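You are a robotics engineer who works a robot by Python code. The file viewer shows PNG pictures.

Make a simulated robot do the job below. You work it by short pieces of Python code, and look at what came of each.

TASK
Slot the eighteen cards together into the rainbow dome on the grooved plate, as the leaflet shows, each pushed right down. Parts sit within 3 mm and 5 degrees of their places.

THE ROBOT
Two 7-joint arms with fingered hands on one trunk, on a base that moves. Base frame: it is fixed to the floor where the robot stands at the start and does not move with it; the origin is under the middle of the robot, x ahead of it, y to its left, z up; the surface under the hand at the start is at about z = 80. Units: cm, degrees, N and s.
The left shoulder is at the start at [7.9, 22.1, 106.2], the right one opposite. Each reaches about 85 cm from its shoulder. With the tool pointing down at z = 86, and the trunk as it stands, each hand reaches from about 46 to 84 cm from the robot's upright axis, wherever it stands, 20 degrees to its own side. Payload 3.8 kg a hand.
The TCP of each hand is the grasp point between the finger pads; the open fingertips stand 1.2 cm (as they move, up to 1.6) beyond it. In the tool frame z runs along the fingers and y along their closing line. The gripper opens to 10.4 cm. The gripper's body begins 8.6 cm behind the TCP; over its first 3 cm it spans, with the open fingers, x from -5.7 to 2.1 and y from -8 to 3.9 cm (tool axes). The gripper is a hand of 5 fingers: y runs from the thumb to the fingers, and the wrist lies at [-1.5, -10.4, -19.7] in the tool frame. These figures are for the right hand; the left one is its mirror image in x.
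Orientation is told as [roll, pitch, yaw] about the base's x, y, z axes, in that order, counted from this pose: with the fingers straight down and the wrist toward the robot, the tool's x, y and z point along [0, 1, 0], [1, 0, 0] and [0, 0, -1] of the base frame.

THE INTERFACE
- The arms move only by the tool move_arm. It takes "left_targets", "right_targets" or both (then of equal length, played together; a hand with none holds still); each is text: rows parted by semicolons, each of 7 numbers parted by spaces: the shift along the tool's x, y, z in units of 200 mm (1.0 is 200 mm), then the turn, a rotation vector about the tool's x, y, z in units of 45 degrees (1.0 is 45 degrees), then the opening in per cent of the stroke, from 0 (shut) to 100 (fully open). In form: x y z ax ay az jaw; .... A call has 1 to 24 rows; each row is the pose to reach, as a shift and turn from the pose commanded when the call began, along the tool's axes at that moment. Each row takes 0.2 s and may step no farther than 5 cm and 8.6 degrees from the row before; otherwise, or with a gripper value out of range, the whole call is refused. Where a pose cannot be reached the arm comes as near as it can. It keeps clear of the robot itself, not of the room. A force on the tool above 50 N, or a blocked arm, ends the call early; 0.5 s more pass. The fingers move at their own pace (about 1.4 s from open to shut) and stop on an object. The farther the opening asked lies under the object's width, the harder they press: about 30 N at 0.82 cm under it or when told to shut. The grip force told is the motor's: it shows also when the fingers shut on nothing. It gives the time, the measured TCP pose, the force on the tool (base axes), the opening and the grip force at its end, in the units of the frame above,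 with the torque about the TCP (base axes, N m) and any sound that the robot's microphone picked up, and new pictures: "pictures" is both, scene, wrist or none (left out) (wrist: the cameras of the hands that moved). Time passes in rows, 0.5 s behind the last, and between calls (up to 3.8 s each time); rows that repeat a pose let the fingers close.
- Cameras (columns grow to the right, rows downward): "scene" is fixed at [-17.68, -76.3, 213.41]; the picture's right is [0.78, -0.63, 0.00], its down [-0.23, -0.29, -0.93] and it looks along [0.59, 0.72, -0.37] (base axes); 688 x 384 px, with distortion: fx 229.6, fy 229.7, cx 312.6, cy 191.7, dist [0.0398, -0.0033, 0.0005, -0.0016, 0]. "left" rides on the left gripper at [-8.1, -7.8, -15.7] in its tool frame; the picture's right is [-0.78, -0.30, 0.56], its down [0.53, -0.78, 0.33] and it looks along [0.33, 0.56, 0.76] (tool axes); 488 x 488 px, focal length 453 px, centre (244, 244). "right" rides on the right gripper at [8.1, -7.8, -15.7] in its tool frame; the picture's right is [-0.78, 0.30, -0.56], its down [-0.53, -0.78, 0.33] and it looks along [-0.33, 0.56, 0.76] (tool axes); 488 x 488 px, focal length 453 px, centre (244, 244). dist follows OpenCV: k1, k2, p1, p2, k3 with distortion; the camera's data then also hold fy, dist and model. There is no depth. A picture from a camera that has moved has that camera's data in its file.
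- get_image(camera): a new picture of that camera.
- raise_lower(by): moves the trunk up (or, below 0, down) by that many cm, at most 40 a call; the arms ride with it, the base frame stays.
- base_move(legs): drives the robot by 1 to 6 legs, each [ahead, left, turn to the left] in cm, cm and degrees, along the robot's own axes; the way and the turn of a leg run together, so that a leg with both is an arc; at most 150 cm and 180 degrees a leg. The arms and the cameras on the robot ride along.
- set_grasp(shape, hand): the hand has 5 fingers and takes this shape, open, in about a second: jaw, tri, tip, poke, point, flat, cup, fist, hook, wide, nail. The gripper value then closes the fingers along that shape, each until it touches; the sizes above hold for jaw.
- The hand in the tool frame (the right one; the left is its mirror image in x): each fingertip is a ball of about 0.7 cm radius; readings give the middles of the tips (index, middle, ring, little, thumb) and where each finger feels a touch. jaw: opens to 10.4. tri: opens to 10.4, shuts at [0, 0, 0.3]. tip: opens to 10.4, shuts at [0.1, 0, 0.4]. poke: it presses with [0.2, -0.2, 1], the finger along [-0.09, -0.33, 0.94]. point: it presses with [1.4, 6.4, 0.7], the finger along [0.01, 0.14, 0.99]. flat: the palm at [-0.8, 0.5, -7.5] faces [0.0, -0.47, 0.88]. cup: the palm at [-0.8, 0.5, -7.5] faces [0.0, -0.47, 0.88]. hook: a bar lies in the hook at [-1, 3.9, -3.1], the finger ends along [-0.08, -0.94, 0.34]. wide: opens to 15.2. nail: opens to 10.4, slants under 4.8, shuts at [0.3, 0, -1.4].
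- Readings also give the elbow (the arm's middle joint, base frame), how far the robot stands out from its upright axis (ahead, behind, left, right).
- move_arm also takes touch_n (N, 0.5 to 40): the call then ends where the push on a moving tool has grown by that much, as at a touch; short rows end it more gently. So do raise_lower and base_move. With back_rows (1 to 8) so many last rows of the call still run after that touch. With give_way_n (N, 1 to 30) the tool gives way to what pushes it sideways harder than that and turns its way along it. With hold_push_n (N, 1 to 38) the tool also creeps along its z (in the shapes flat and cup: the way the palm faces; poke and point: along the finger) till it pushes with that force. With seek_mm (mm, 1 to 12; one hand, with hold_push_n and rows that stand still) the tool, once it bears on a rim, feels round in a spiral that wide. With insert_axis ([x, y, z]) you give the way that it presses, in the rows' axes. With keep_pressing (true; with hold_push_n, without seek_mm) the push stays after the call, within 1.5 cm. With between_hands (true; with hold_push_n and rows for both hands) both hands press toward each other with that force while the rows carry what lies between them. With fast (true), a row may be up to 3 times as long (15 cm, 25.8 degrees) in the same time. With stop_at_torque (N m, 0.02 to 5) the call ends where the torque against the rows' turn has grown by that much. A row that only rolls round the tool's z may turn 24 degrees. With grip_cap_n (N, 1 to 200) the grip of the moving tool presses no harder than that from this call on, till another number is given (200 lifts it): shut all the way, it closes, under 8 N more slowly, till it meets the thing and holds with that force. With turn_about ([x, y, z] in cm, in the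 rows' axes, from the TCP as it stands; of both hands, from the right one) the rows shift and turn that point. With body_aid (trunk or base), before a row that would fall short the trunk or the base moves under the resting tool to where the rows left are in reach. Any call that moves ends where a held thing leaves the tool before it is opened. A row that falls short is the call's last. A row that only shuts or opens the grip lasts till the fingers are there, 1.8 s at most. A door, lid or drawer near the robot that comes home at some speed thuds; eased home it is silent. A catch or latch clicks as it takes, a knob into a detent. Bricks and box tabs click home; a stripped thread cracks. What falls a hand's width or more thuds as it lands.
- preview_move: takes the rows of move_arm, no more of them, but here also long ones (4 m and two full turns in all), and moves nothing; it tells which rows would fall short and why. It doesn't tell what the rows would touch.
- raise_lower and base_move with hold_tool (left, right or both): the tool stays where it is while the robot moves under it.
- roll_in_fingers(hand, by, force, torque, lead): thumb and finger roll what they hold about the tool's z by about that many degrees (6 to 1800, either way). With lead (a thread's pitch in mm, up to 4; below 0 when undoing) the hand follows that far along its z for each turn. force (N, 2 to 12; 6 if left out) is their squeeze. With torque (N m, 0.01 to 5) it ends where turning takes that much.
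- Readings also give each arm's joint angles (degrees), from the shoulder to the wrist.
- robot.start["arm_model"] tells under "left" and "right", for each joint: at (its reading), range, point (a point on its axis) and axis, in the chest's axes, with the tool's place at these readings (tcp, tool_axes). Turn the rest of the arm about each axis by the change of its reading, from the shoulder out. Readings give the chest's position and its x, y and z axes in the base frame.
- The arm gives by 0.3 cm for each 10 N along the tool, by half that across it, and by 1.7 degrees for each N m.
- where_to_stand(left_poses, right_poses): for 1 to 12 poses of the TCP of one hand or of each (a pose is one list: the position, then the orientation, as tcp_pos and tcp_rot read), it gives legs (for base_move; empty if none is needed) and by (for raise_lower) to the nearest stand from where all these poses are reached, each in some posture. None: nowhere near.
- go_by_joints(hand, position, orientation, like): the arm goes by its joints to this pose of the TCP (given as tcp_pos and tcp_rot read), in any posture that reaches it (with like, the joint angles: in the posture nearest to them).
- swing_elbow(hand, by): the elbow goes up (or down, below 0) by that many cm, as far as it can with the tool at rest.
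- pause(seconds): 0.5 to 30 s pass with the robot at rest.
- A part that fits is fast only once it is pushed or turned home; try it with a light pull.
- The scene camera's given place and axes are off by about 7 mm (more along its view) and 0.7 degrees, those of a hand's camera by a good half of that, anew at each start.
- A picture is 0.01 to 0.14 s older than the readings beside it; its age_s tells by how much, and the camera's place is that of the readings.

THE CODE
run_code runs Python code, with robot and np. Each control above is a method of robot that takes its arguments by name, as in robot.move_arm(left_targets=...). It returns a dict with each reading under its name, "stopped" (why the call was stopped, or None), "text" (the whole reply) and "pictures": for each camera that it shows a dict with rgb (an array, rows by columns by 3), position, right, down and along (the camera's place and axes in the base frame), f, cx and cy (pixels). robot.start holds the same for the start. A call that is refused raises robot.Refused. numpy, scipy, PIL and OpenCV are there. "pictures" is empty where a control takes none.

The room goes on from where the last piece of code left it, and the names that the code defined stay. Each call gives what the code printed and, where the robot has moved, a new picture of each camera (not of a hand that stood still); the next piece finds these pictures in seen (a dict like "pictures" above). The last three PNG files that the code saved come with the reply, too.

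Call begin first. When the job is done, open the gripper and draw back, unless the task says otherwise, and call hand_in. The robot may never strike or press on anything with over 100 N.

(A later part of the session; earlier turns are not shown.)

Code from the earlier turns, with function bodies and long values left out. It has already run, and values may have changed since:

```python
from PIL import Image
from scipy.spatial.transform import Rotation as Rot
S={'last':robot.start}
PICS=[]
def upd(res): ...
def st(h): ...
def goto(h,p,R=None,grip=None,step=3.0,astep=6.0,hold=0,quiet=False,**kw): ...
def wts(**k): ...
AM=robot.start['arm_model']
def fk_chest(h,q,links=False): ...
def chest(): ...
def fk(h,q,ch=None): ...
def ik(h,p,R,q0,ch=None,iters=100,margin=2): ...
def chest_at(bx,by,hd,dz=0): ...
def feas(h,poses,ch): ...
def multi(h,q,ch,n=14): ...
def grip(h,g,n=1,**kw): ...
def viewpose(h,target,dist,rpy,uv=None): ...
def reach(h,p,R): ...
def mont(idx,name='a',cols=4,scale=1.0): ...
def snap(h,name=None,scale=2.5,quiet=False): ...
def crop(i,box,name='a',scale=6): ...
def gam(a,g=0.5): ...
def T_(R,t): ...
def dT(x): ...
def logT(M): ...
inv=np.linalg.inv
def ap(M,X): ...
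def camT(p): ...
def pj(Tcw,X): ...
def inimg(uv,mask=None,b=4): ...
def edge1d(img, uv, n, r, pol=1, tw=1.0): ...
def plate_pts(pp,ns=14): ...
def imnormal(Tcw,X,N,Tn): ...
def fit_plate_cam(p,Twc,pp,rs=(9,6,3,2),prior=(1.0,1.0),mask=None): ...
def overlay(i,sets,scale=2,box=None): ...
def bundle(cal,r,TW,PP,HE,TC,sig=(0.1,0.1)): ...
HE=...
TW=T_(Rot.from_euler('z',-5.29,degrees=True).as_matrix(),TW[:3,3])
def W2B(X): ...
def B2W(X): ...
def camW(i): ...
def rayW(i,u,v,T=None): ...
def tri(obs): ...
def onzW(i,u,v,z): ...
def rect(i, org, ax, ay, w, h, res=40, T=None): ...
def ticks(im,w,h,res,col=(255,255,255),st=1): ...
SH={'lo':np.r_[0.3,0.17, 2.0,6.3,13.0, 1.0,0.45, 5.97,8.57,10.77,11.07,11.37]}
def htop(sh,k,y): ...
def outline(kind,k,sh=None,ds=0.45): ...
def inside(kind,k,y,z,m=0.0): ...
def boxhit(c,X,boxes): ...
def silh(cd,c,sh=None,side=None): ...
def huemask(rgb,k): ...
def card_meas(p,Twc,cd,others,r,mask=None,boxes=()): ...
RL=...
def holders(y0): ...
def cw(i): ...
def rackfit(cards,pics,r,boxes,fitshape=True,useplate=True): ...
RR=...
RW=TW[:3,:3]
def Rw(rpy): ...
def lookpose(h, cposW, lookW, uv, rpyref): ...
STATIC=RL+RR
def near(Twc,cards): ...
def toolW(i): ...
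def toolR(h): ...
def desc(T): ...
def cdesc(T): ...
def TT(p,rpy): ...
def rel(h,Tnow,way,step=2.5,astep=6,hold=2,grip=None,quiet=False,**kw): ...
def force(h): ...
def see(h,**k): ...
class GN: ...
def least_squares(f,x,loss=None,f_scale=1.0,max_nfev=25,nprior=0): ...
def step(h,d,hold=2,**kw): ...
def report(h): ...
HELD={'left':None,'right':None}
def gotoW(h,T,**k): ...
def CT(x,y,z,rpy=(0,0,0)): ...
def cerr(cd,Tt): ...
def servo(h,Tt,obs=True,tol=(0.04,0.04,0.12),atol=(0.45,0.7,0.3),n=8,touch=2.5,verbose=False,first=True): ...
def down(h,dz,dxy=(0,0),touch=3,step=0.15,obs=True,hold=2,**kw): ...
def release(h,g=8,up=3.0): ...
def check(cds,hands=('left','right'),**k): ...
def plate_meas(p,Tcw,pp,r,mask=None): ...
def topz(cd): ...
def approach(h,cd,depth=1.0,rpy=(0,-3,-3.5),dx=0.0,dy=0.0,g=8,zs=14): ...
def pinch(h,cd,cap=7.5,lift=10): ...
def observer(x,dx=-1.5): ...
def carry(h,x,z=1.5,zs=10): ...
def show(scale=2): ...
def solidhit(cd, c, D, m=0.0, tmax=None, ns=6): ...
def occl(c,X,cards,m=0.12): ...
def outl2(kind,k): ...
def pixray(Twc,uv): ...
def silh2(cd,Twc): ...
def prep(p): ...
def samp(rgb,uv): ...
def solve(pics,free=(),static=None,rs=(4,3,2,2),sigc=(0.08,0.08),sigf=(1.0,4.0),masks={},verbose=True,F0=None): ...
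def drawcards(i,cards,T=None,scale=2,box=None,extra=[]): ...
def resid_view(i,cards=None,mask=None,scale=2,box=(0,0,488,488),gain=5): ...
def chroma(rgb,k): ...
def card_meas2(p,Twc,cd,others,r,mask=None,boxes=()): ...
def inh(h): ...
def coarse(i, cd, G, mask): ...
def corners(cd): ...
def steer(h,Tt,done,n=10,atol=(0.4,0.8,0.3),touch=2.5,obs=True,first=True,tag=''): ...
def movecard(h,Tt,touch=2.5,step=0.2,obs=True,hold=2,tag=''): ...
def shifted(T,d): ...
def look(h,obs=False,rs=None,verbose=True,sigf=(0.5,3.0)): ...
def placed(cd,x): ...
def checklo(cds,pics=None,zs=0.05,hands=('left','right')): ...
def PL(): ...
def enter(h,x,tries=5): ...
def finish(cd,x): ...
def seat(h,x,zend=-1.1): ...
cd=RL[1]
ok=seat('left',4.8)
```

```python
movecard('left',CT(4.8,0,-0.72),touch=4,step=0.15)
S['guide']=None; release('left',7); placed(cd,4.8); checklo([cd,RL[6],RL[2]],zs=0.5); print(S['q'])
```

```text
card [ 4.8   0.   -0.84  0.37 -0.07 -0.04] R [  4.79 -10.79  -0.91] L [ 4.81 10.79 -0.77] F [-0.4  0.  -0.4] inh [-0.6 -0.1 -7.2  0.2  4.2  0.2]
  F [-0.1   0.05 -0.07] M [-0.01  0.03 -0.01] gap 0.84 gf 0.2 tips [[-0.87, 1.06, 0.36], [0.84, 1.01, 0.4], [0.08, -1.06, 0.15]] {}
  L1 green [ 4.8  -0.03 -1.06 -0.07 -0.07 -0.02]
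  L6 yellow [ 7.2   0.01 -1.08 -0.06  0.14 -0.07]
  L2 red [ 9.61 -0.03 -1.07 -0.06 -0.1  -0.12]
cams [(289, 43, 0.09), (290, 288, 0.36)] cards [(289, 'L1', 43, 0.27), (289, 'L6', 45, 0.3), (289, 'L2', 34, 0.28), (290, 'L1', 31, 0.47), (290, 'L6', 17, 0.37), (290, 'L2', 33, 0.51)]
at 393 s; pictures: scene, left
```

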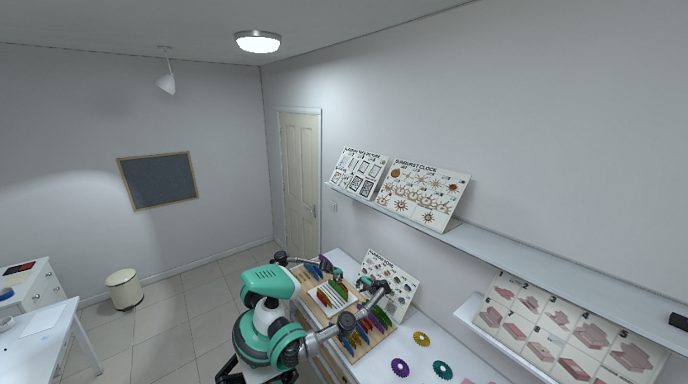

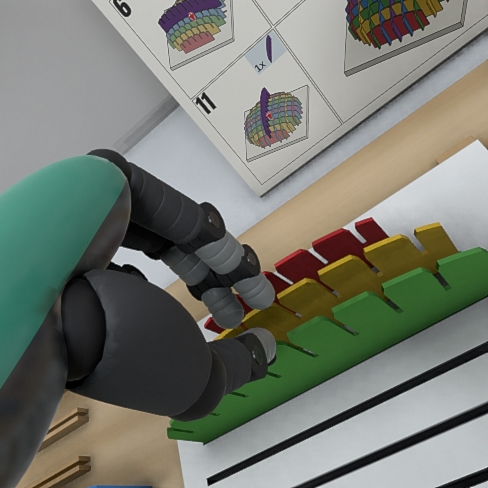

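```python
cd=RL[0]; Tn=approach('left',cd,0.88,(0,-4,0)); assert not S['stopped']
pinch('left',cd,cap=6)
observer(-4.8,-1.5); carry('left',-4.8,z=2.0); ok=enter('left',-4.8); print(ok)
if ok: ok=seat('left',-4.8); print(ok); report('left')
```

```text
above [-0.153  0.192  0.008  0.143  0.125 -0.211]
  above [ 0.015  0.01   0.029  0.211  0.138 -0.249]
  at [-0.049  0.02  -0.035  0.169  0.135 -0.228]
  F [ 0.12 -0.29 -0.17] M [0.02 0.   0.01] gap 0.97 gf 0.0 tips [[-0.8, 1.08, 0.37], [0.99, 1.12, 0.42], [0.03, -1.25, 0.35]] {}
  F [-0.06  0.   -0.18] M [-0.01 -0.01  0.  ] gap 0.0 gf 6.0 tips [[-0.94, 0.34, 0.41], [0.78, 0.45, 0.44], [-0.06, -0.87, 0.33]] {'left_touch': [[-0.85, -0.08, 0.4], [0.83, -0.06, 0.47], None, None, [0.01, -0.25, 0.33]]}
  inh [-0.808  0.009 -7.268  0.256  4.499 -0.063] F [ 0.  -0.1 -0.4]
  F [ 0.03  0.01 -0.59] M [-0.01 -0.01  0.  ] gap 0.0 gf 6.3 tips [[-0.94, 0.34, 0.41], [0.84, 0.49, 0.35], [0.03, -0.76, 0.25]] {'left_touch': [[-0.92, -0.13, 0.37], [0.9, -0.11, 0.31], None, None, [-0.03, -0.33, 0.29]]}
  cams [(296, 429, 0.27)] cards [(296, 'L0', 99, 0.19)]
 card [-16.566  28.088   9.939   0.628   1.792  -0.343] sd [0.012 0.011 0.022 0.061 0.053 0.03 ] 
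 tool [-16.115  28.038  17.249   0.155  -3.911  -0.206] inhand [-0.949  0.029 -7.263  0.463  5.703 -0.153]
obs [ -0.3 -16.2  13.7  18.9 -18.5  75.6] None
  over [-4.66  -0.009  9.768 -0.896  0.624  0.746]
  A err [ 0.1   0.14  1.51  0.18 -0.1   1.09] F [-0.4  0.2 -0.4]
  A err [ 0.06  0.03  0.05  0.52 -0.11 -0.24] F [ 0.5 -0.4 -0.4]
  B card [-4.78  0.22  0.01  1.93 -0.77 -0.06] R [ -4.78 -10.56  -0.35] L [-4.77 11.01  0.37] F [-0.2 -0.2 -0.7] inh [-0.9  0.2 -7.3  1.5  5.5  1.1]
True
  C card [-4.79 -0.01 -0.26  2.92 -1.11 -0.02] R [ -4.78 -10.78  -0.81] L [-4.8  10.77  0.29] F [0.3 0.  0.7] inh [-0.9  0.3 -7.3  2.4  5.2  1.1]
  C card [-4.8   0.05 -0.14  1.17  0.02 -0.  ] R [ -4.8  -10.74  -0.36] L [-4.8  10.84  0.08] F [-0.4 -0.3 -0.7] inh [-0.9  0.2 -7.3  1.7  5.6  1.1]
  C card [-4.79  0.04 -0.11  1.11  0.1  -0.06] R [ -4.8  -10.74  -0.32] L [-4.78 10.83  0.1 ] F [-0.   0.5 -0.7] inh [-0.9  0.2 -7.3  1.7  5.7  1. ]
  C card [-4.79 -0.02 -0.15  1.81 -0.44 -0.01] R [ -4.79 -10.8   -0.49] L [-4.8  10.76  0.19] F [-0.7  0.2 -0.8] inh [-0.8  0.3 -7.3  2.4  5.2  1.1]
  D card [-4.79 -0.03 -0.52  0.37  0.53 -0.1 ] R [ -4.81 -10.82  -0.59] L [-4.77 10.76 -0.45] F [-0.4  0.1  0. ] inh [-0.9  0.2 -7.3  2.1  5.9  1.1]
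  E card [-4.79 -0.04 -0.91 -0.28 -0.4  -0.08] R [ -4.8  -10.83  -0.85] L [-4.77 10.75 -0.96] F [-0.1  0.1 -0.1] inh [-0.8  0.2 -7.3  1.4  5.   1. ]
  F card [-4.79 -0.03 -1.08 -0.05  0.29 -0.08] R [ -4.81 -10.82  -1.07] L [-4.77 10.75 -1.09] F [-0.1  0.5  2.5] inh [-0.9  0.2 -7.2  1.7  5.7  1.1]
True
  F [-0.14  0.5   2.51] M [ 0.01 -0.06  0.01] gap 0.01 gf 5.9 tips [[-0.82, 0.54, 0.34], [0.95, 0.57, 0.38], [0.02, -0.78, 0.26]] {'left_touch': [[-0.93, -0.04, 0.28], [0.84, 0.0, 0.26], None, None, [-0.03, -0.23, 0.28]]}
at 428 s; pictures: scene, right, left
```

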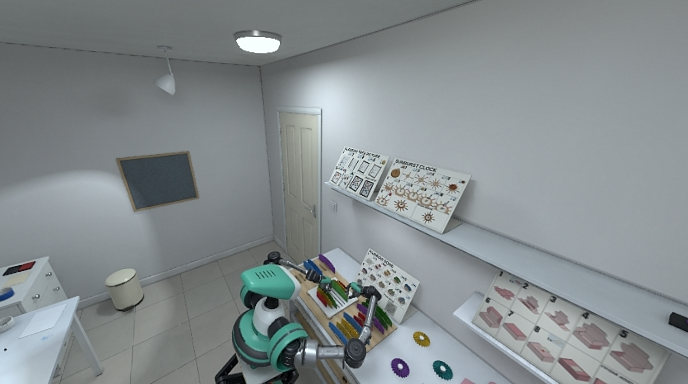

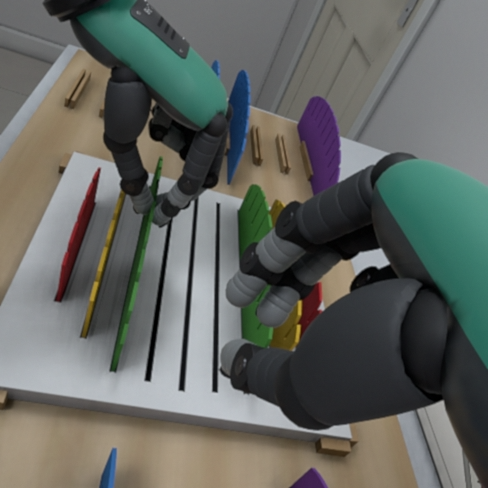

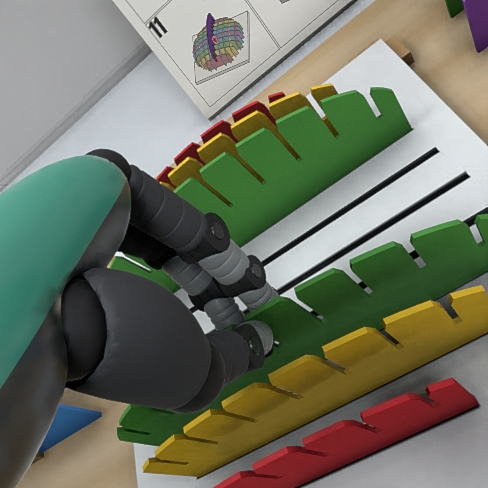

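```python
S['guide']=None; release('left',7); placed(cd,-4.8); checklo([cd],zs=0.5)
cd=RL[4]; Tn=approach('left',cd,0.82,(0,-4.5,0)); assert not S['stopped']
pinch('left',cd,cap=6)
observer(2.4,-1.5); carry('left',2.4,z=2.0); ok=enter('left',2.4); print(ok)
if ok: ok=seat('left',2.4,-0.68); print(ok); report('left')
```

```text
F [0.13 0.15 0.84] M [-0.02 -0.    0.04] gap 0.75 gf 0.0 tips [[-0.88, 1.05, 0.39], [0.85, 1.11, 0.39], [0.06, -1.25, 0.28]] {}
  L0 green [-4.78 -0.02 -1.08  0.06 -0.28  0.01]
  above [-0.041  0.055 -0.099  0.272  0.136  0.322]
  at [ 0.025 -0.098  0.103  0.219  0.144  0.296]
  F [-0.04 -0.14 -0.2 ] M [-0.    0.02 -0.02] gap 0.8 gf 0.0 tips [[-0.88, 1.05, 0.39], [0.93, 1.19, 0.39], [0.06, -1.25, 0.28]] {}
  F [-0.14 -0.08  0.1 ] M [-0.05 -0.01  0.03] gap 0.0 gf 5.9 tips [[-0.95, 0.45, 0.38], [0.94, 0.58, 0.41], [0.04, -0.88, 0.3]] {'left_touch': [[-0.92, -0.02, 0.38], [0.93, -0.01, 0.35], None, None, [0.06, -0.21, 0.28]]}
  inh [-0.68   0.109 -7.703 -0.141  4.153 -1.757] F [-0.2  0.3 -0.5]
  F [-0.08  0.27  0.02] M [0. 0. 0.] gap 0.0 gf 5.5 tips [[-0.95, 0.45, 0.38], [0.94, 0.58, 0.41], [0.04, -0.88, 0.3]] {'left_touch': [[-0.83, -0.09, 0.31], [0.92, 0.04, 0.43], None, None, [-0.05, -0.23, 0.42]]}
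  cams [(326, 138, 0.19)] cards [(326, 'L4', 81, 0.35)]
 card [ 0.108 27.813 10.024 -1.695 -0.992 -2.359] sd [0.015 0.014 0.024 0.067 0.068 0.045] 
 tool [ 0.117 27.922 17.767  0.211 -4.372  0.292] inhand [-0.6   -0.138 -7.719 -2.108  3.365 -2.667]
obs [  6.8 -16.2  14.   18.9 -18.1  75.9] None
  over [ 2.247  0.436 10.067  2.594  0.694  0.419]
  A err [ 0.01  0.02  1.51 -1.32  0.28  0.92] F [ 0.2  0.3 -0. ]
  A err [ 0.01 -0.11 -0.   -0.29  0.57  0.07] F [-0.8 -0.3 -0.8]
  A err [-0.04 -0.04 -0.07 -0.22  0.52  0.08] F [ 0.4 -0.4 -0.9]
  B card [ 2.41  0.18 -0.03  1.17  0.33  0.13] R [  2.43 -10.91  -0.26] L [ 2.38 11.26  0.19] F [-0.5  0.8  0. ] inh [-0.8  0.2 -7.8  0.6  4.3 -1.8]
True
  C card [ 2.4  -0.01 -0.14  1.21 -0.22 -0.  ] R [  2.4  -11.09  -0.38] L [ 2.4  11.07  0.09] F [ 0.1 -0.5 -0.2] inh [-0.7  0.2 -7.8  0.7  3.8 -1.4]
  D card [ 2.42  0.02 -0.42  0.28 -0.7  -0.12] R [  2.4  -11.07  -0.48] L [ 2.44 11.1  -0.37] F [-0.5  0.4 -0.2] inh [-0.7  0.2 -7.7  0.5  3.4 -1.5]
  E card [ 2.42 -0.05 -0.57 -0.36 -0.51 -0.08] R [  2.4  -11.13  -0.5 ] L [ 2.44 11.04 -0.64] F [0.  0.4 0.1] inh [-0.6  0.2 -7.7  0.2  3.2 -1.5]
  F card [ 2.42 -0.04 -0.69 -0.32 -0.08 -0.08] R [  2.4  -11.13  -0.63] L [ 2.43 11.04 -0.76] F [-0.3  0.1  0.1] inh [-0.6  0.1 -7.8 -0.   3.2 -1.5]
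True
  F [-0.33  0.06  0.06] M [0.   0.   0.01] gap 0.0 gf 6.1 tips [[-0.83, 0.38, 0.31], [0.84, 0.54, 0.4], [0.02, -1.02, 0.29]] {'left_touch': [[-0.92, -0.08, 0.45], [0.89, -0.01, 0.37], None, None, [0.06, -0.31, 0.5]]}
at 463 s; pictures: scene, right, left
```

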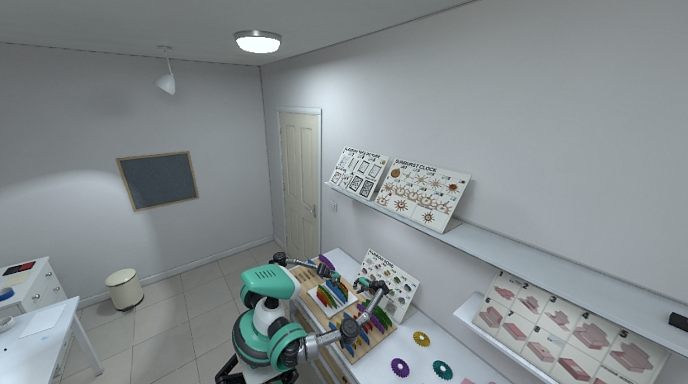

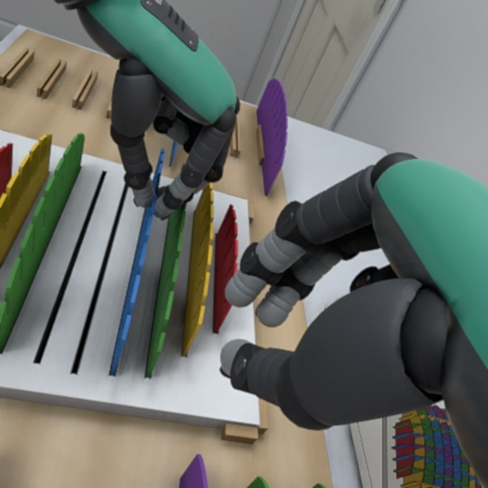

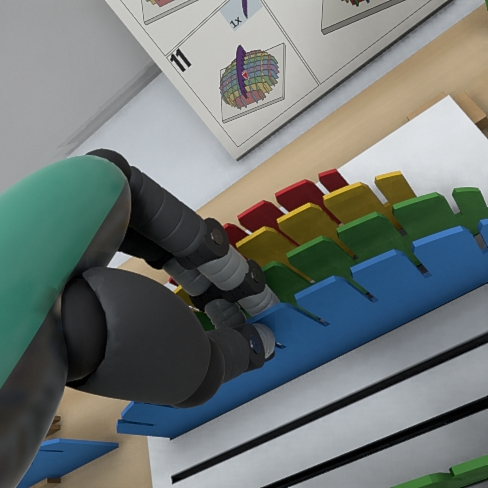

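```python
S['guide']=None; release('left',7); placed(cd,2.4); checklo([cd,RL[1]],zs=0.5)
assert cd['T'][2,3]<-1.0
cd=RL[5]; Tn=approach('left',cd,0.88,(0,-4,0)); assert not S['stopped']
pinch('left',cd,cap=6)
observer(-2.4,-1.0); carry('left',-2.4,z=2.0); ok=enter('left',-2.4); print(ok)
if ok: ok=seat('left',-2.4,-0.9); print(ok); report('left')
```

```text
F [-0.09 -0.01 -0.2 ] M [ 0.   -0.03 -0.01] gap 0.47 gf 0.1 tips [[-0.85, 1.07, 0.38], [0.83, 1.04, 0.43], [-0.05, -1.29, 0.35]] {}
  L4 blue [ 2.42 -0.01 -1.07 -0.05 -0.09  0.02]
  L1 green [ 4.8  -0.04 -1.06 -0.02  0.01 -0.02]
  above [ 0.128 -0.048  0.065  0.08   0.263  0.12 ]
  at [-0.021 -0.046  0.043  0.02   0.313  0.075]
  F [0.03 0.11 0.06] M [ 0.01  0.02 -0.04] gap 0.39 gf 0.0 tips [[-0.85, 1.07, 0.38], [0.83, 1.04, 0.43], [0.05, -1.19, 0.41]] {}
  F [-0.16  0.25  0.17] M [-0.02 -0.03  0.  ] gap 0.0 gf 5.5 tips [[-0.91, 0.75, 0.47], [0.89, 0.71, 0.42], [0.18, -0.61, 0.31]] {'left_touch': [[-0.91, 0.18, 0.36], [0.9, 0.22, 0.45], None, None, [0.06, -0.1, 0.43]]}
  inh [-0.484 -0.059 -7.581 -1.009  3.898 -1.161] F [ 0.3 -0.1  0.1]
  F [-0.11 -0.13  0.35] M [-0.    0.03 -0.01] gap 0.0 gf 6.0 tips [[-0.91, 0.75, 0.47], [0.89, 0.71, 0.42], [0.04, -0.63, 0.19]] {'left_touch': [[-0.96, 0.25, 0.4], [0.9, 0.14, 0.41], None, None, [-0.07, -0.12, 0.38]]}
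  cams [(352, 111, 0.2)] cards [(352, 'L5', 105, 0.24)]
 card [ 4.032 28.065 10.05  -0.168 -0.285  0.544] sd [0.019 0.013 0.028 0.066 0.06  0.051] 
 tool [ 3.988 28.018 17.634  0.108 -3.804  0.13 ] inhand [-0.459  0.033 -7.57  -0.248  3.519  0.409]
obs [  2.3 -16.2  13.8  19.2 -17.9  76.3] None
  over [-2.356 -0.159 10.075 -0.616 -0.528 -0.809]
  A err [-0.09  0.17  1.37  0.32 -0.07  1.69] F [-0.4  0.  -0.3]
  A err [-0.04  0.13  0.04  0.6  -0.34  0.34] F [ 0.4  0.  -0.5]
  A err [ 0.07  0.09 -0.02  0.76 -0.6  -0.95] F [-0.3 -0.   0.3]
  A err [ 0.02  0.    0.09  0.06 -0.79 -0.43] F [-0.2  0.1  0.1]
  A err [-0.03  0.02 -0.03 -0.04 -0.92  0.03] F [ 0.6  0.7 -0.3]
  B card [-2.36  0.12 -0.09  1.49 -0.59 -0.  ] R [ -2.36 -10.96  -0.38] L [-2.36 11.2   0.2 ] F [ 0.1  0.4 -0.7] inh [-0.3  0.3 -7.6  1.6  2.6  0.4]
True
  C card [-2.4  -0.02 -0.14  1.64 -0.99  0.04] R [ -2.38 -11.1   -0.46] L [-2.41 11.06  0.18] F [ 0.4 -0.1 -1.3] inh [-0.3  0.3 -7.6  1.7  2.2  0.4]
  D card [-2.39 -0.04 -0.43  0.29 -0.29 -0.06] R [ -2.4  -11.12  -0.48] L [-2.37 11.05 -0.37] F [ 0.5  0.1 -0.1] inh [-0.3  0.2 -7.6  1.4  2.1  0.2]
  E card [-2.39 -0.03 -0.76 -0.28  0.81 -0.02] R [ -2.4  -11.12  -0.7 ] L [-2.39 11.05 -0.81] F [-0.1 -0.1  0.1] inh [-0.4  0.2 -7.6  1.2  3.   0.3]
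  F card [-2.39 -0.03 -0.89  0.04 -0.32 -0.04] R [ -2.39 -11.12  -0.89] L [-2.38 11.05 -0.88] F [-0.  -0.4 -0.6] inh [-0.3  0.2 -7.6  1.3  2.5  0.2]
True
  F [-0.02 -0.38 -0.58] M [-0.01 -0.03  0.02] gap 0.0 gf 5.8 tips [[-0.91, 0.73, 0.38], [0.79, 0.67, 0.41], [-0.07, -0.58, 0.3]] {'left_touch': [[-0.88, 0.25, 0.42], [0.89, 0.19, 0.32], None, None, [0.04, -0.02, 0.32]]}
at 504 s; pictures: scene, right, left
```

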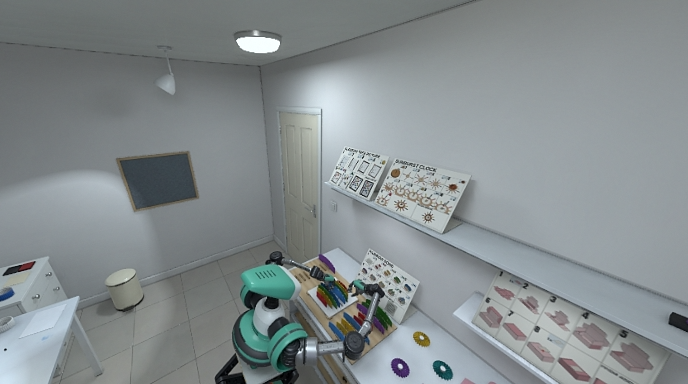

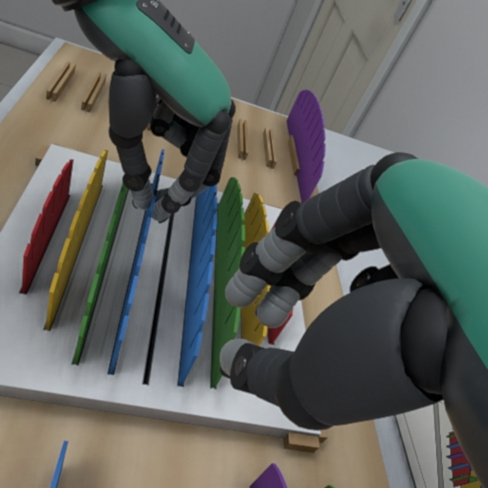

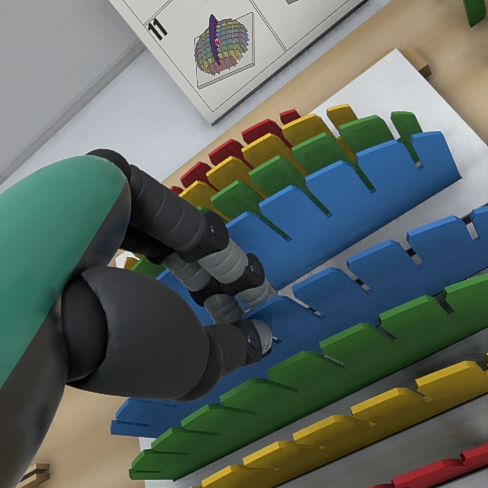

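```python
S['guide']=None; release('left',7); placed(cd,-2.4); checklo([cd,RL[0]],zs=0.5)
assert cd['T'][2,3]<-1.0
cd=RL[8]; Tn=approach('left',cd,0.8,(0,-4.5,0)); assert not S['stopped']
pinch('left',cd,cap=6)
observer(0,-0.8); carry('left',0,z=2.0); ok=enter('left',0); print(ok)
if ok: ok=seat('left',0,-0.52); print(ok); report('left')
```

```text
F [ 0.    0.3  -0.18] M [-0.03  0.02  0.02] gap 0.72 gf 0.1 tips [[-0.97, 1.06, 0.36], [0.81, 1.13, 0.38], [0.11, -1.19, 0.28]] {}
  L0 green [-4.8  -0.03 -1.07  0.02 -0.04  0.05]
  L5 blue [-2.39 -0.02 -1.07 -0.01 -0.21  0.08]
  above [ 0.101  0.01  -0.002  0.55  -0.243  0.236]
  at [ 0.068 -0.011 -0.018  0.492 -0.324  0.254]
  F [ 0.03 -0.31 -0.3 ] M [-0.01 -0.01 -0.03] gap 0.82 gf 0.1 tips [[-0.74, 1.04, 0.4], [0.76, 1.17, 0.38], [0.11, -1.19, 0.28]] {}
  F [-0.11  0.16  0.25] M [ 0.01 -0.02  0.  ] gap 0.02 gf 5.7 tips [[-0.81, 0.84, 0.41], [0.88, 0.75, 0.39], [-0.03, -0.59, 0.3]] {'left_touch': [[-0.81, 0.19, 0.28], [0.86, 0.22, 0.4], None, None, [-0.02, -0.04, 0.36]]}
  inh [-0.669 -0.005 -7.779 -0.103  5.307  0.853] F [-0.1  0.1 -0.4]
  F [-0.11  0.17 -0.27] M [ 0.   -0.02 -0.04] gap 0.02 gf 6.0 tips [[-0.7, 0.68, 0.24], [0.91, 0.61, 0.47], [0.12, -0.55, 0.32]] {'left_touch': [[-0.8, 0.24, 0.31], [0.9, 0.22, 0.36], None, None, [0.15, 0.05, 0.32]]}
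  cams [(382, 0, None)] cards [(382, 'L8', 104, 0.2)]
 card [15.822 27.924 10.02  -1.122 -0.244  0.763] sd [0.057 0.057 0.055 0.073 0.068 0.059] 
 tool [15.758 28.032 17.8    0.662 -4.835  0.193] inhand [-0.592 -0.198 -7.756 -1.737  4.597  0.518]
obs [  4.5 -16.2  14.   19.8 -18.6  76.2] None
  over [ 0.387  0.313 10.307  2.517 -2.123 -1.24 ]
  A err [ 0.24 -0.49  1.42 -3.72 -0.78 -1.54] F [ 0.6 -0.2 -0.4]
  A err [ 0.05  0.07  0.01 -0.26 -1.33  0.06] F [0.7 0.3 0.2]
  A err [ 0.02 -0.   -0.02 -0.44  0.1   0.04] F [-1.2  0.3 -0.5]
  B card [ 0.02  0.19 -0.19  0.88 -0.48  0.07] R [  0.03 -11.19  -0.36] L [ 0.   11.56 -0.01] F [-0.7 -0.1 -1.3] inh [-0.1 -0.2 -7.9 -1.6  0.9 -2. ]
True
  C card [ 0.01  0.01 -0.23  1.59 -0.02 -0.01] R [  0.01 -11.36  -0.55] L [ 0.02 11.38  0.09] F [-0.3 -0.8 -0.1] inh [-0.1 -0.2 -7.9 -1.6  1.2 -2.1]
  D card [ 0.01  0.04 -0.55  0.66  0.12  0.16] R [  0.04 -11.33  -0.68] L [-0.02 11.42 -0.42] F [ 0.4  0.2 -0.4] inh [-0.1 -0.2 -7.8 -1.5  1.2 -1.9]
True
  F [ 0.38  0.24 -0.4 ] M [-0.02 -0.02  0.  ] gap 0.02 gf 6.1 tips [[-0.8, 0.65, 0.36], [0.92, 0.93, 0.39], [0.02, -0.62, 0.24]] {'left_touch': [[-0.84, 0.19, 0.35], [0.97, 0.23, 0.41], None, None, [0.07, -0.08, 0.25]]}
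at 537 s; pictures: scene, right, left
```

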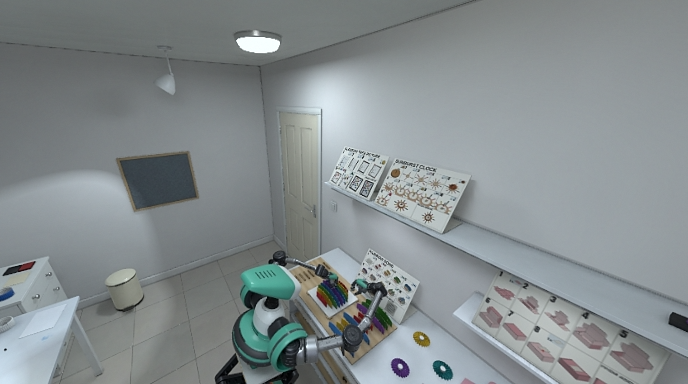

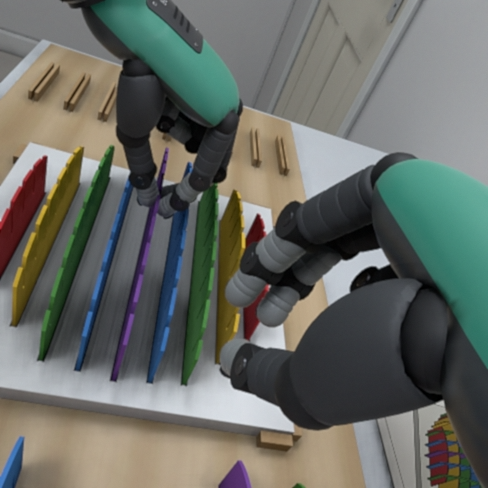

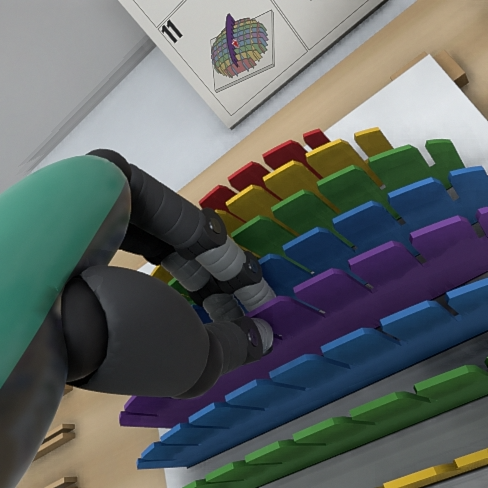

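```python
S['guide']=None; release('left',7); placed(cd,0); checklo([cd],zs=0.5)
gotoW('left',TT([0,3,16],[0,0,0]),quiet=True)
pics=[]
for d,rpy in [(38,[0,0,-5]),(36,[0,10,-65]),(38,[-15,5,-25])]:
    p,R=viewpose('left',W2B([0,0,3]),d,rpy); assert B2W(p)[2]>12 and reach('left',p,R)<0.1,(B2W(p)); goto('left',p,R,hold=2,quiet=True); pics.append(snap('left'))
gotoW('left',TT([-6,26,18],[0,0,0]),quiet=True); pics.append(snap('right'))
checklo(PL(),pics,zs=0.5); mont([drawcards(i,STATIC,cw(i),1.6) for i in pics],cols=2)
```

```text
F [0.1  0.14 0.01] M [-0.01 -0.01  0.03] gap 0.57 gf 0.1 tips [[-0.81, 1.15, 0.39], [0.91, 1.02, 0.34], [-0.04, -1.21, 0.28]] {}
  L8 purple [ 0.02 -0.01 -1.47 -0.02 -0.    0.03]
pic 400
pic 401
pic 402
pic 403
  L3 red [-9.59 -0.04 -1.12  0.03  0.24  0.02]
  L7 yellow [-7.2   0.   -1.07  0.02  0.01  0.03]
  L0 green [-4.79 -0.04 -1.09 -0.06  0.04 -0.02]
  L5 blue [-2.39 -0.01 -1.07  0.06  0.02  0.05]
  L8 purple [ 0.01 -0.03 -1.11  0.01  0.13  0.01]
  L4 blue [ 2.41 -0.02 -1.11 -0.    0.2  -0.  ]
  L1 green [ 4.8  -0.04 -1.12 -0.01  0.24 -0.06]
  L6 yellow [ 7.21 -0.   -1.12 -0.    0.32 -0.06]
  L2 red [ 9.6  -0.02 -1.14 -0.01  0.38  0.01]
at 551 s; pictures: scene, left, a.png
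```

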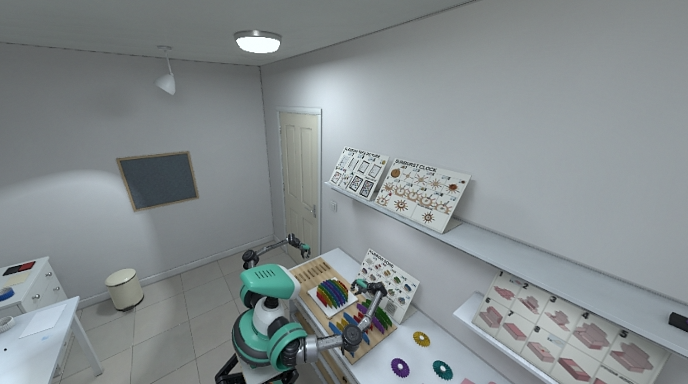

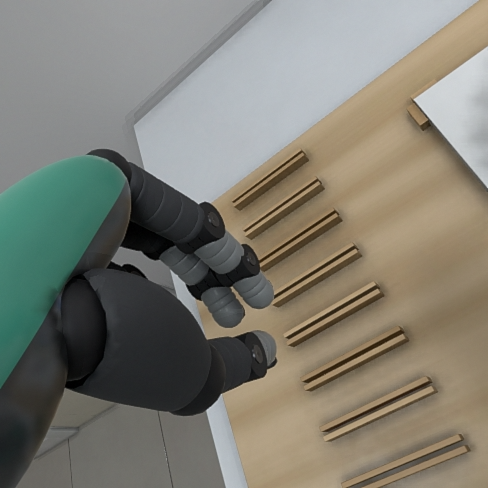

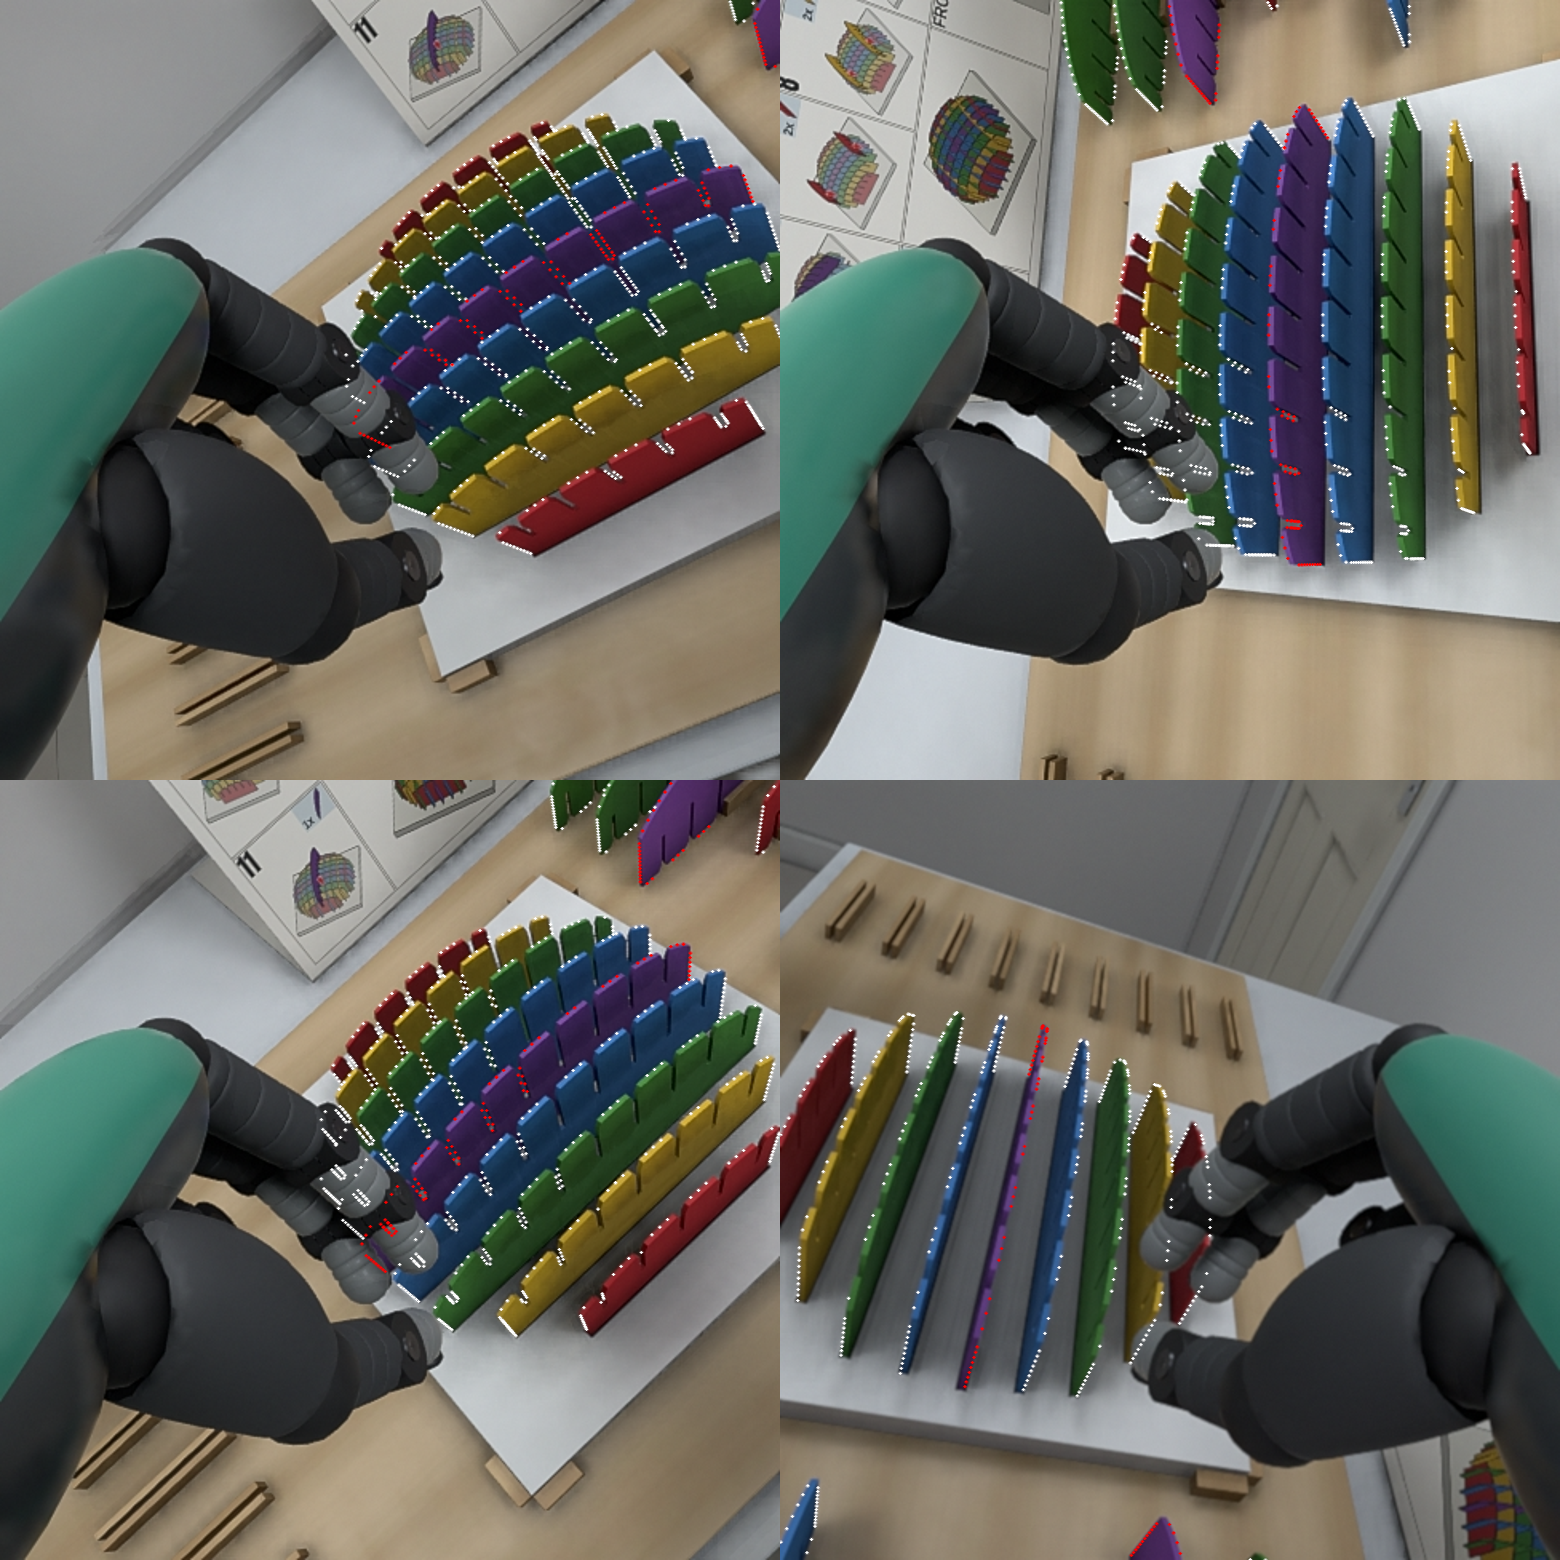

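```python
for c in PL(): d=cdesc(c['T']); c['T']=CT(c['gx'],d[1],-1.1,(0,d[4]*0.6,0))
c0,C0=chest(); b0=np.array(S['robot x, y, heading']); print(b0,B2W([b0[0],b0[1],0]),S['right_joint angles'])
def chest_mv(ahead,left,turn=0):
    Rz=Rot.from_euler('z',turn,degrees=True).as_matrix(); Rb=Rot.from_euler('z',b0[2],degrees=True).as_matrix(); o=np.r_[b0[:2],0]
    return Rz@(c0-o)+o+Rb@[ahead,left,0],Rz@C0
RP=[TT([x,-28,z],[0,-4,0]) for x in(-16,0,16) for z in(4,17)]+[TT([0,y,z],[0,-4,90]) for y in(-9.6,0,9.6) for z in(5,17)]
def margin(h,T,ch,q0):
    q,e=ik(h,W2B(T[:3,3]),RW@T[:3,:3],q0,ch,iters=60,margin=0); rg=np.array(AM[h]['range']); return round(np.minimum(q-rg[:,0],rg[:,1]-q).min()) if e<0.05 else -round(e,1)
for mv in[(0,0,0),(0,6,0),(0,10,0),(0,14,0),(0,10,5),(0,10,10),(0,14,10),(2,12,0)]:
    ch=chest_mv(*mv); print(mv,[margin('right',T,ch,[99,35,-70,80,75,-70,10]) for T in RP])
```

```text
[13.78  9.82 -5.  ] [-57.858  -9.155 -82.749] [101.9, 28.3, -74.4, 50.7, 134.9, -81.2, -50.8]
(0, 0, 0) [np.float64(-2.1), 1, 28, 29, 50, 39, 38, 29, 35, 31, 17, 12]
(0, 6, 0) [np.float64(-1.8), 2, 29, 32, 52, 40, 36, 26, 40, 30, 29, 25]
(0, 10, 0) [np.float64(-1.0), 4, 30, 34, 53, 41, 34, 24, 38, 29, 35, 32]
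(0, 14, 0) [1, 7, 33, 37, 55, 42, 32, 22, 36, 27, 40, 31]
(0, 10, 5) [np.float64(-2.0), 1, 26, 31, 53, 40, 35, 25, 39, 29, 42, 33]
(0, 10, 10) [np.float64(-2.8), np.float64(-0.3), 23, 28, 54, 39, 37, 26, 41, 30, 43, 33]
(0, 14, 10) [np.float64(-1.3), 3, 26, 31, 56, 40, 36, 23, 39, 28, 42, 32]
(2, 12, 0) [np.float64(-1.7), 2, 27, 32, 53, 40, 34, 24, 39, 29, 41, 33]
at 551 s; pictures: none, as the robot has not moved
```

```python
for mv in[(-3,6,0),(-4,8,0),(-3,10,0),(-3,8,-4),(-5,6,0)]:
    ch=chest_mv(*mv); print(mv,[float(margin('right',T,ch,[99,35,-70,80,75,-70,10])) for T in RP])
    out=[]
    for y in(-9.6,0,9.6):
        row=[]
        for yaw in(-25,-5,-45):
            p,R=lookpose('left',[-27,y+2,31],[0,y,5],(350,240),[0,0,yaw]); T=inv(TW)@T_(R,p); row.append(float(margin('left',T,ch,S['left_joint angles'])))
        out.append(row)
    print('     left',out,desc(T))
```

```text
(-3, 6, 0) [1.0, 7.0, 36.0, 33.0, 54.0, 43.0, 34.0, 24.0, 38.0, 29.0, 23.0, 18.0]
     left [[18.0, 13.0, 24.0], [10.0, 5.0, 16.0], [9.0, 4.0, 14.0]] [-11.445  15.431  19.93   17.253  -9.379 -37.926]
(-4, 8, 0) [4.0, 10.0, 39.0, 35.0, 50.0, 41.0, 32.0, 22.0, 36.0, 27.0, 24.0, 20.0]
     left [[22.0, 17.0, 28.0], [13.0, 8.0, 19.0], [11.0, 5.0, 16.0]] [-11.445  15.431  19.93   17.253  -9.379 -37.926]
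(-3, 10, 0) [3.0, 9.0, 37.0, 35.0, 53.0, 44.0, 32.0, 22.0, 36.0, 27.0, 30.0, 26.0]
     left [[23.0, 18.0, 28.0], [13.0, 7.0, 19.0], [9.0, 3.0, 14.0]] [-11.445  15.431  19.93   17.253  -9.379 -37.926]
(-3, 8, -4) [5.0, 11.0, 40.0, 35.0, 47.0, 38.0, 32.0, 22.0, 34.0, 27.0, 18.0, 13.0]
     left [[17.0, 12.0, 23.0], [8.0, 3.0, 14.0], [6.0, 0.0, 11.0]] [-11.445  15.431  19.93   17.253  -9.379 -37.926]
(-5, 6, 0) [5.0, 11.0, 41.0, 34.0, 45.0, 36.0, 32.0, 23.0, 35.0, 27.0, 17.0, 9.0]
     left [[22.0, 16.0, 28.0], [14.0, 9.0, 20.0], [13.0, 7.0, 18.0]] [-11.445  15.431  19.93   17.253  -9.379 -37.926]
at 551 s; pictures: none, as the robot has not moved
```

```python
gotoW('right',TT([2,-26,20],[0,-4,40]),quiet=True); gotoW('left',TT([-4,20,20],[0,0,-10]),quiet=True)
res=upd(robot.base_move(legs=[[-4,9,0]])); print(res['stopped'],S['robot x, y, heading'])
pics=[]
for h,d,rpy in [('right',40,[0,0,40]),('right',40,[0,5,75]),('right',42,[-5,10,5]),('left',40,[0,0,-30]),('left',40,[0,10,-65]),('left',42,[5,10,-10])]:
    if h=='left' and len(pics)==3: gotoW('right',TT([0,-26,18],[0,-4,10]),quiet=True)
    p,R=viewpose(h,W2B([0,0,3]),d,rpy); assert B2W(p)[2]>14 and reach(h,p,R)<0.1,(B2W(p)); goto(h,p,R,hold=2,quiet=True); pics.append(snap(h,quiet=True)); assert not S['stopped']
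gotoW('left',TT([-6,24,20],[0,0,-20]),quiet=True)
for i in pics:
    solve([i],rs=(4,4,4,2.5,2),sigc=(0.4,0.4)); p=PICS[i]; print('    TW',cdesc(camT(p)@dT(HE[p['hand']])@inv(cw(i))))
print(cdesc(TW))
```

```text
None [10.46, 19.31, -5.0]
  cams [(404, 577, 0.35)] cards []
    TW [72.257 13.584 82.619 -0.079  0.098 -5.334]
  cams [(405, 519, 0.31)] cards []
    TW [72.311 13.71  82.756 -0.007  0.09  -5.261]
  cams [(406, 758, 0.46)] cards []
    TW [72.309 13.523 82.781  0.072  0.145 -5.217]
  cams [(407, 707, 0.31)] cards []
    TW [72.147 13.615 82.718 -0.053  0.158 -5.313]
  cams [(408, 575, 0.22)] cards []
    TW [72.2   13.597 82.788 -0.033  0.074 -5.28 ]
  cams [(409, 673, 0.25)] cards []
    TW [72.345 13.571 82.761 -0.193  0.083 -5.189]
[72.236 13.602 82.749  0.     0.    -5.29 ]
at 573 s; pictures: scene, right, left
```

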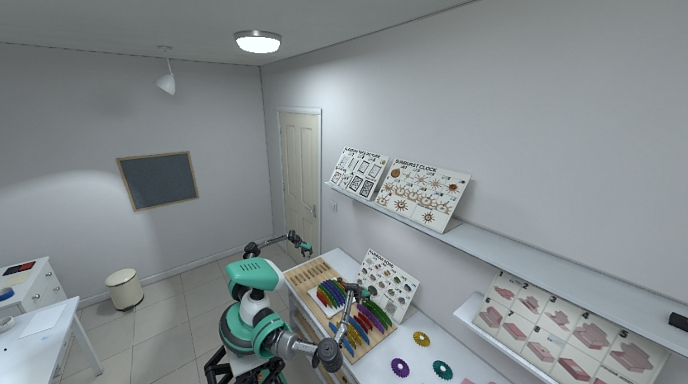

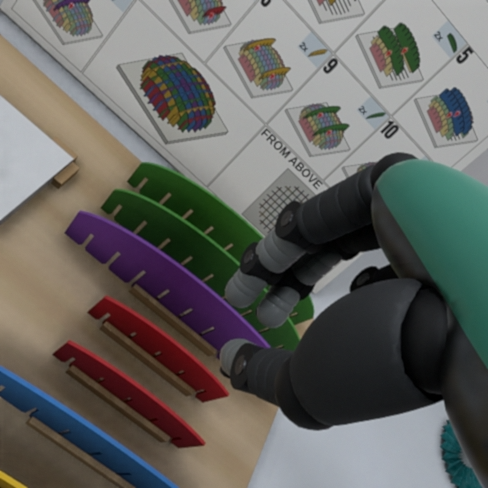

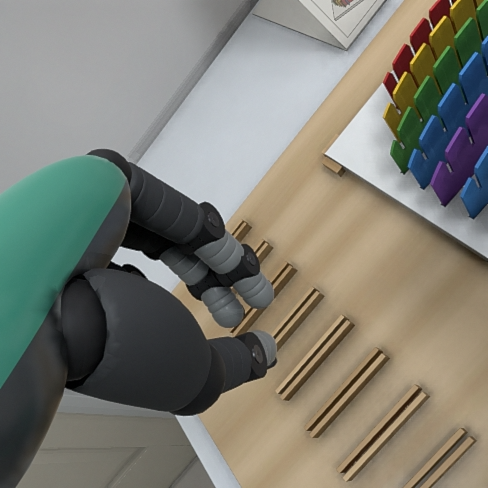

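```python
def observerL(y):
    for c,yaw in(([-24,y+15,29],-30),([-24,y+15,29],-50),([-22,y+18,29],-40)):
        p,R=lookpose('left',c,[0,y,5],(355,230),[0,0,yaw])
        if reach('left',p,R)<0.05 and B2W(p)[2]>14: break
    else: raise RuntimeError('no observer pose')
    goto('left',p,R,hold=2,quiet=True); print('obs',desc(toolR('left')).round(1),S['stopped'])
observerL(9.6)
cd=RR[4]; Tn=approach('right',cd,0.8,(0,-4,0)); assert not S['stopped']
i=S['pics'][0]; Image.fromarray(drawcards(i,STATIC,cw(i),2)).save('a.png')
```

```text
obs [ -9.4  22.5  16.3  -5.3 -19.9 -35.7] None
  above [-0.122 -0.13  -0.151 -0.087 -0.125  0.017]
  above [-0.037 -0.053  0.008 -0.023 -0.117  0.045]
  at [ 0.048  0.033  0.021 -0.005 -0.104  0.017]
  F [ 0.52 -0.35  0.01] M [-0.01  0.01 -0.05] gap 0.65 gf 0.1 tips [[0.85, 1.08, 0.34], [-0.9, 1.09, 0.41], [0.04, -1.21, 0.22]] {}
at 582 s; pictures: scene, right, left, a.png
```

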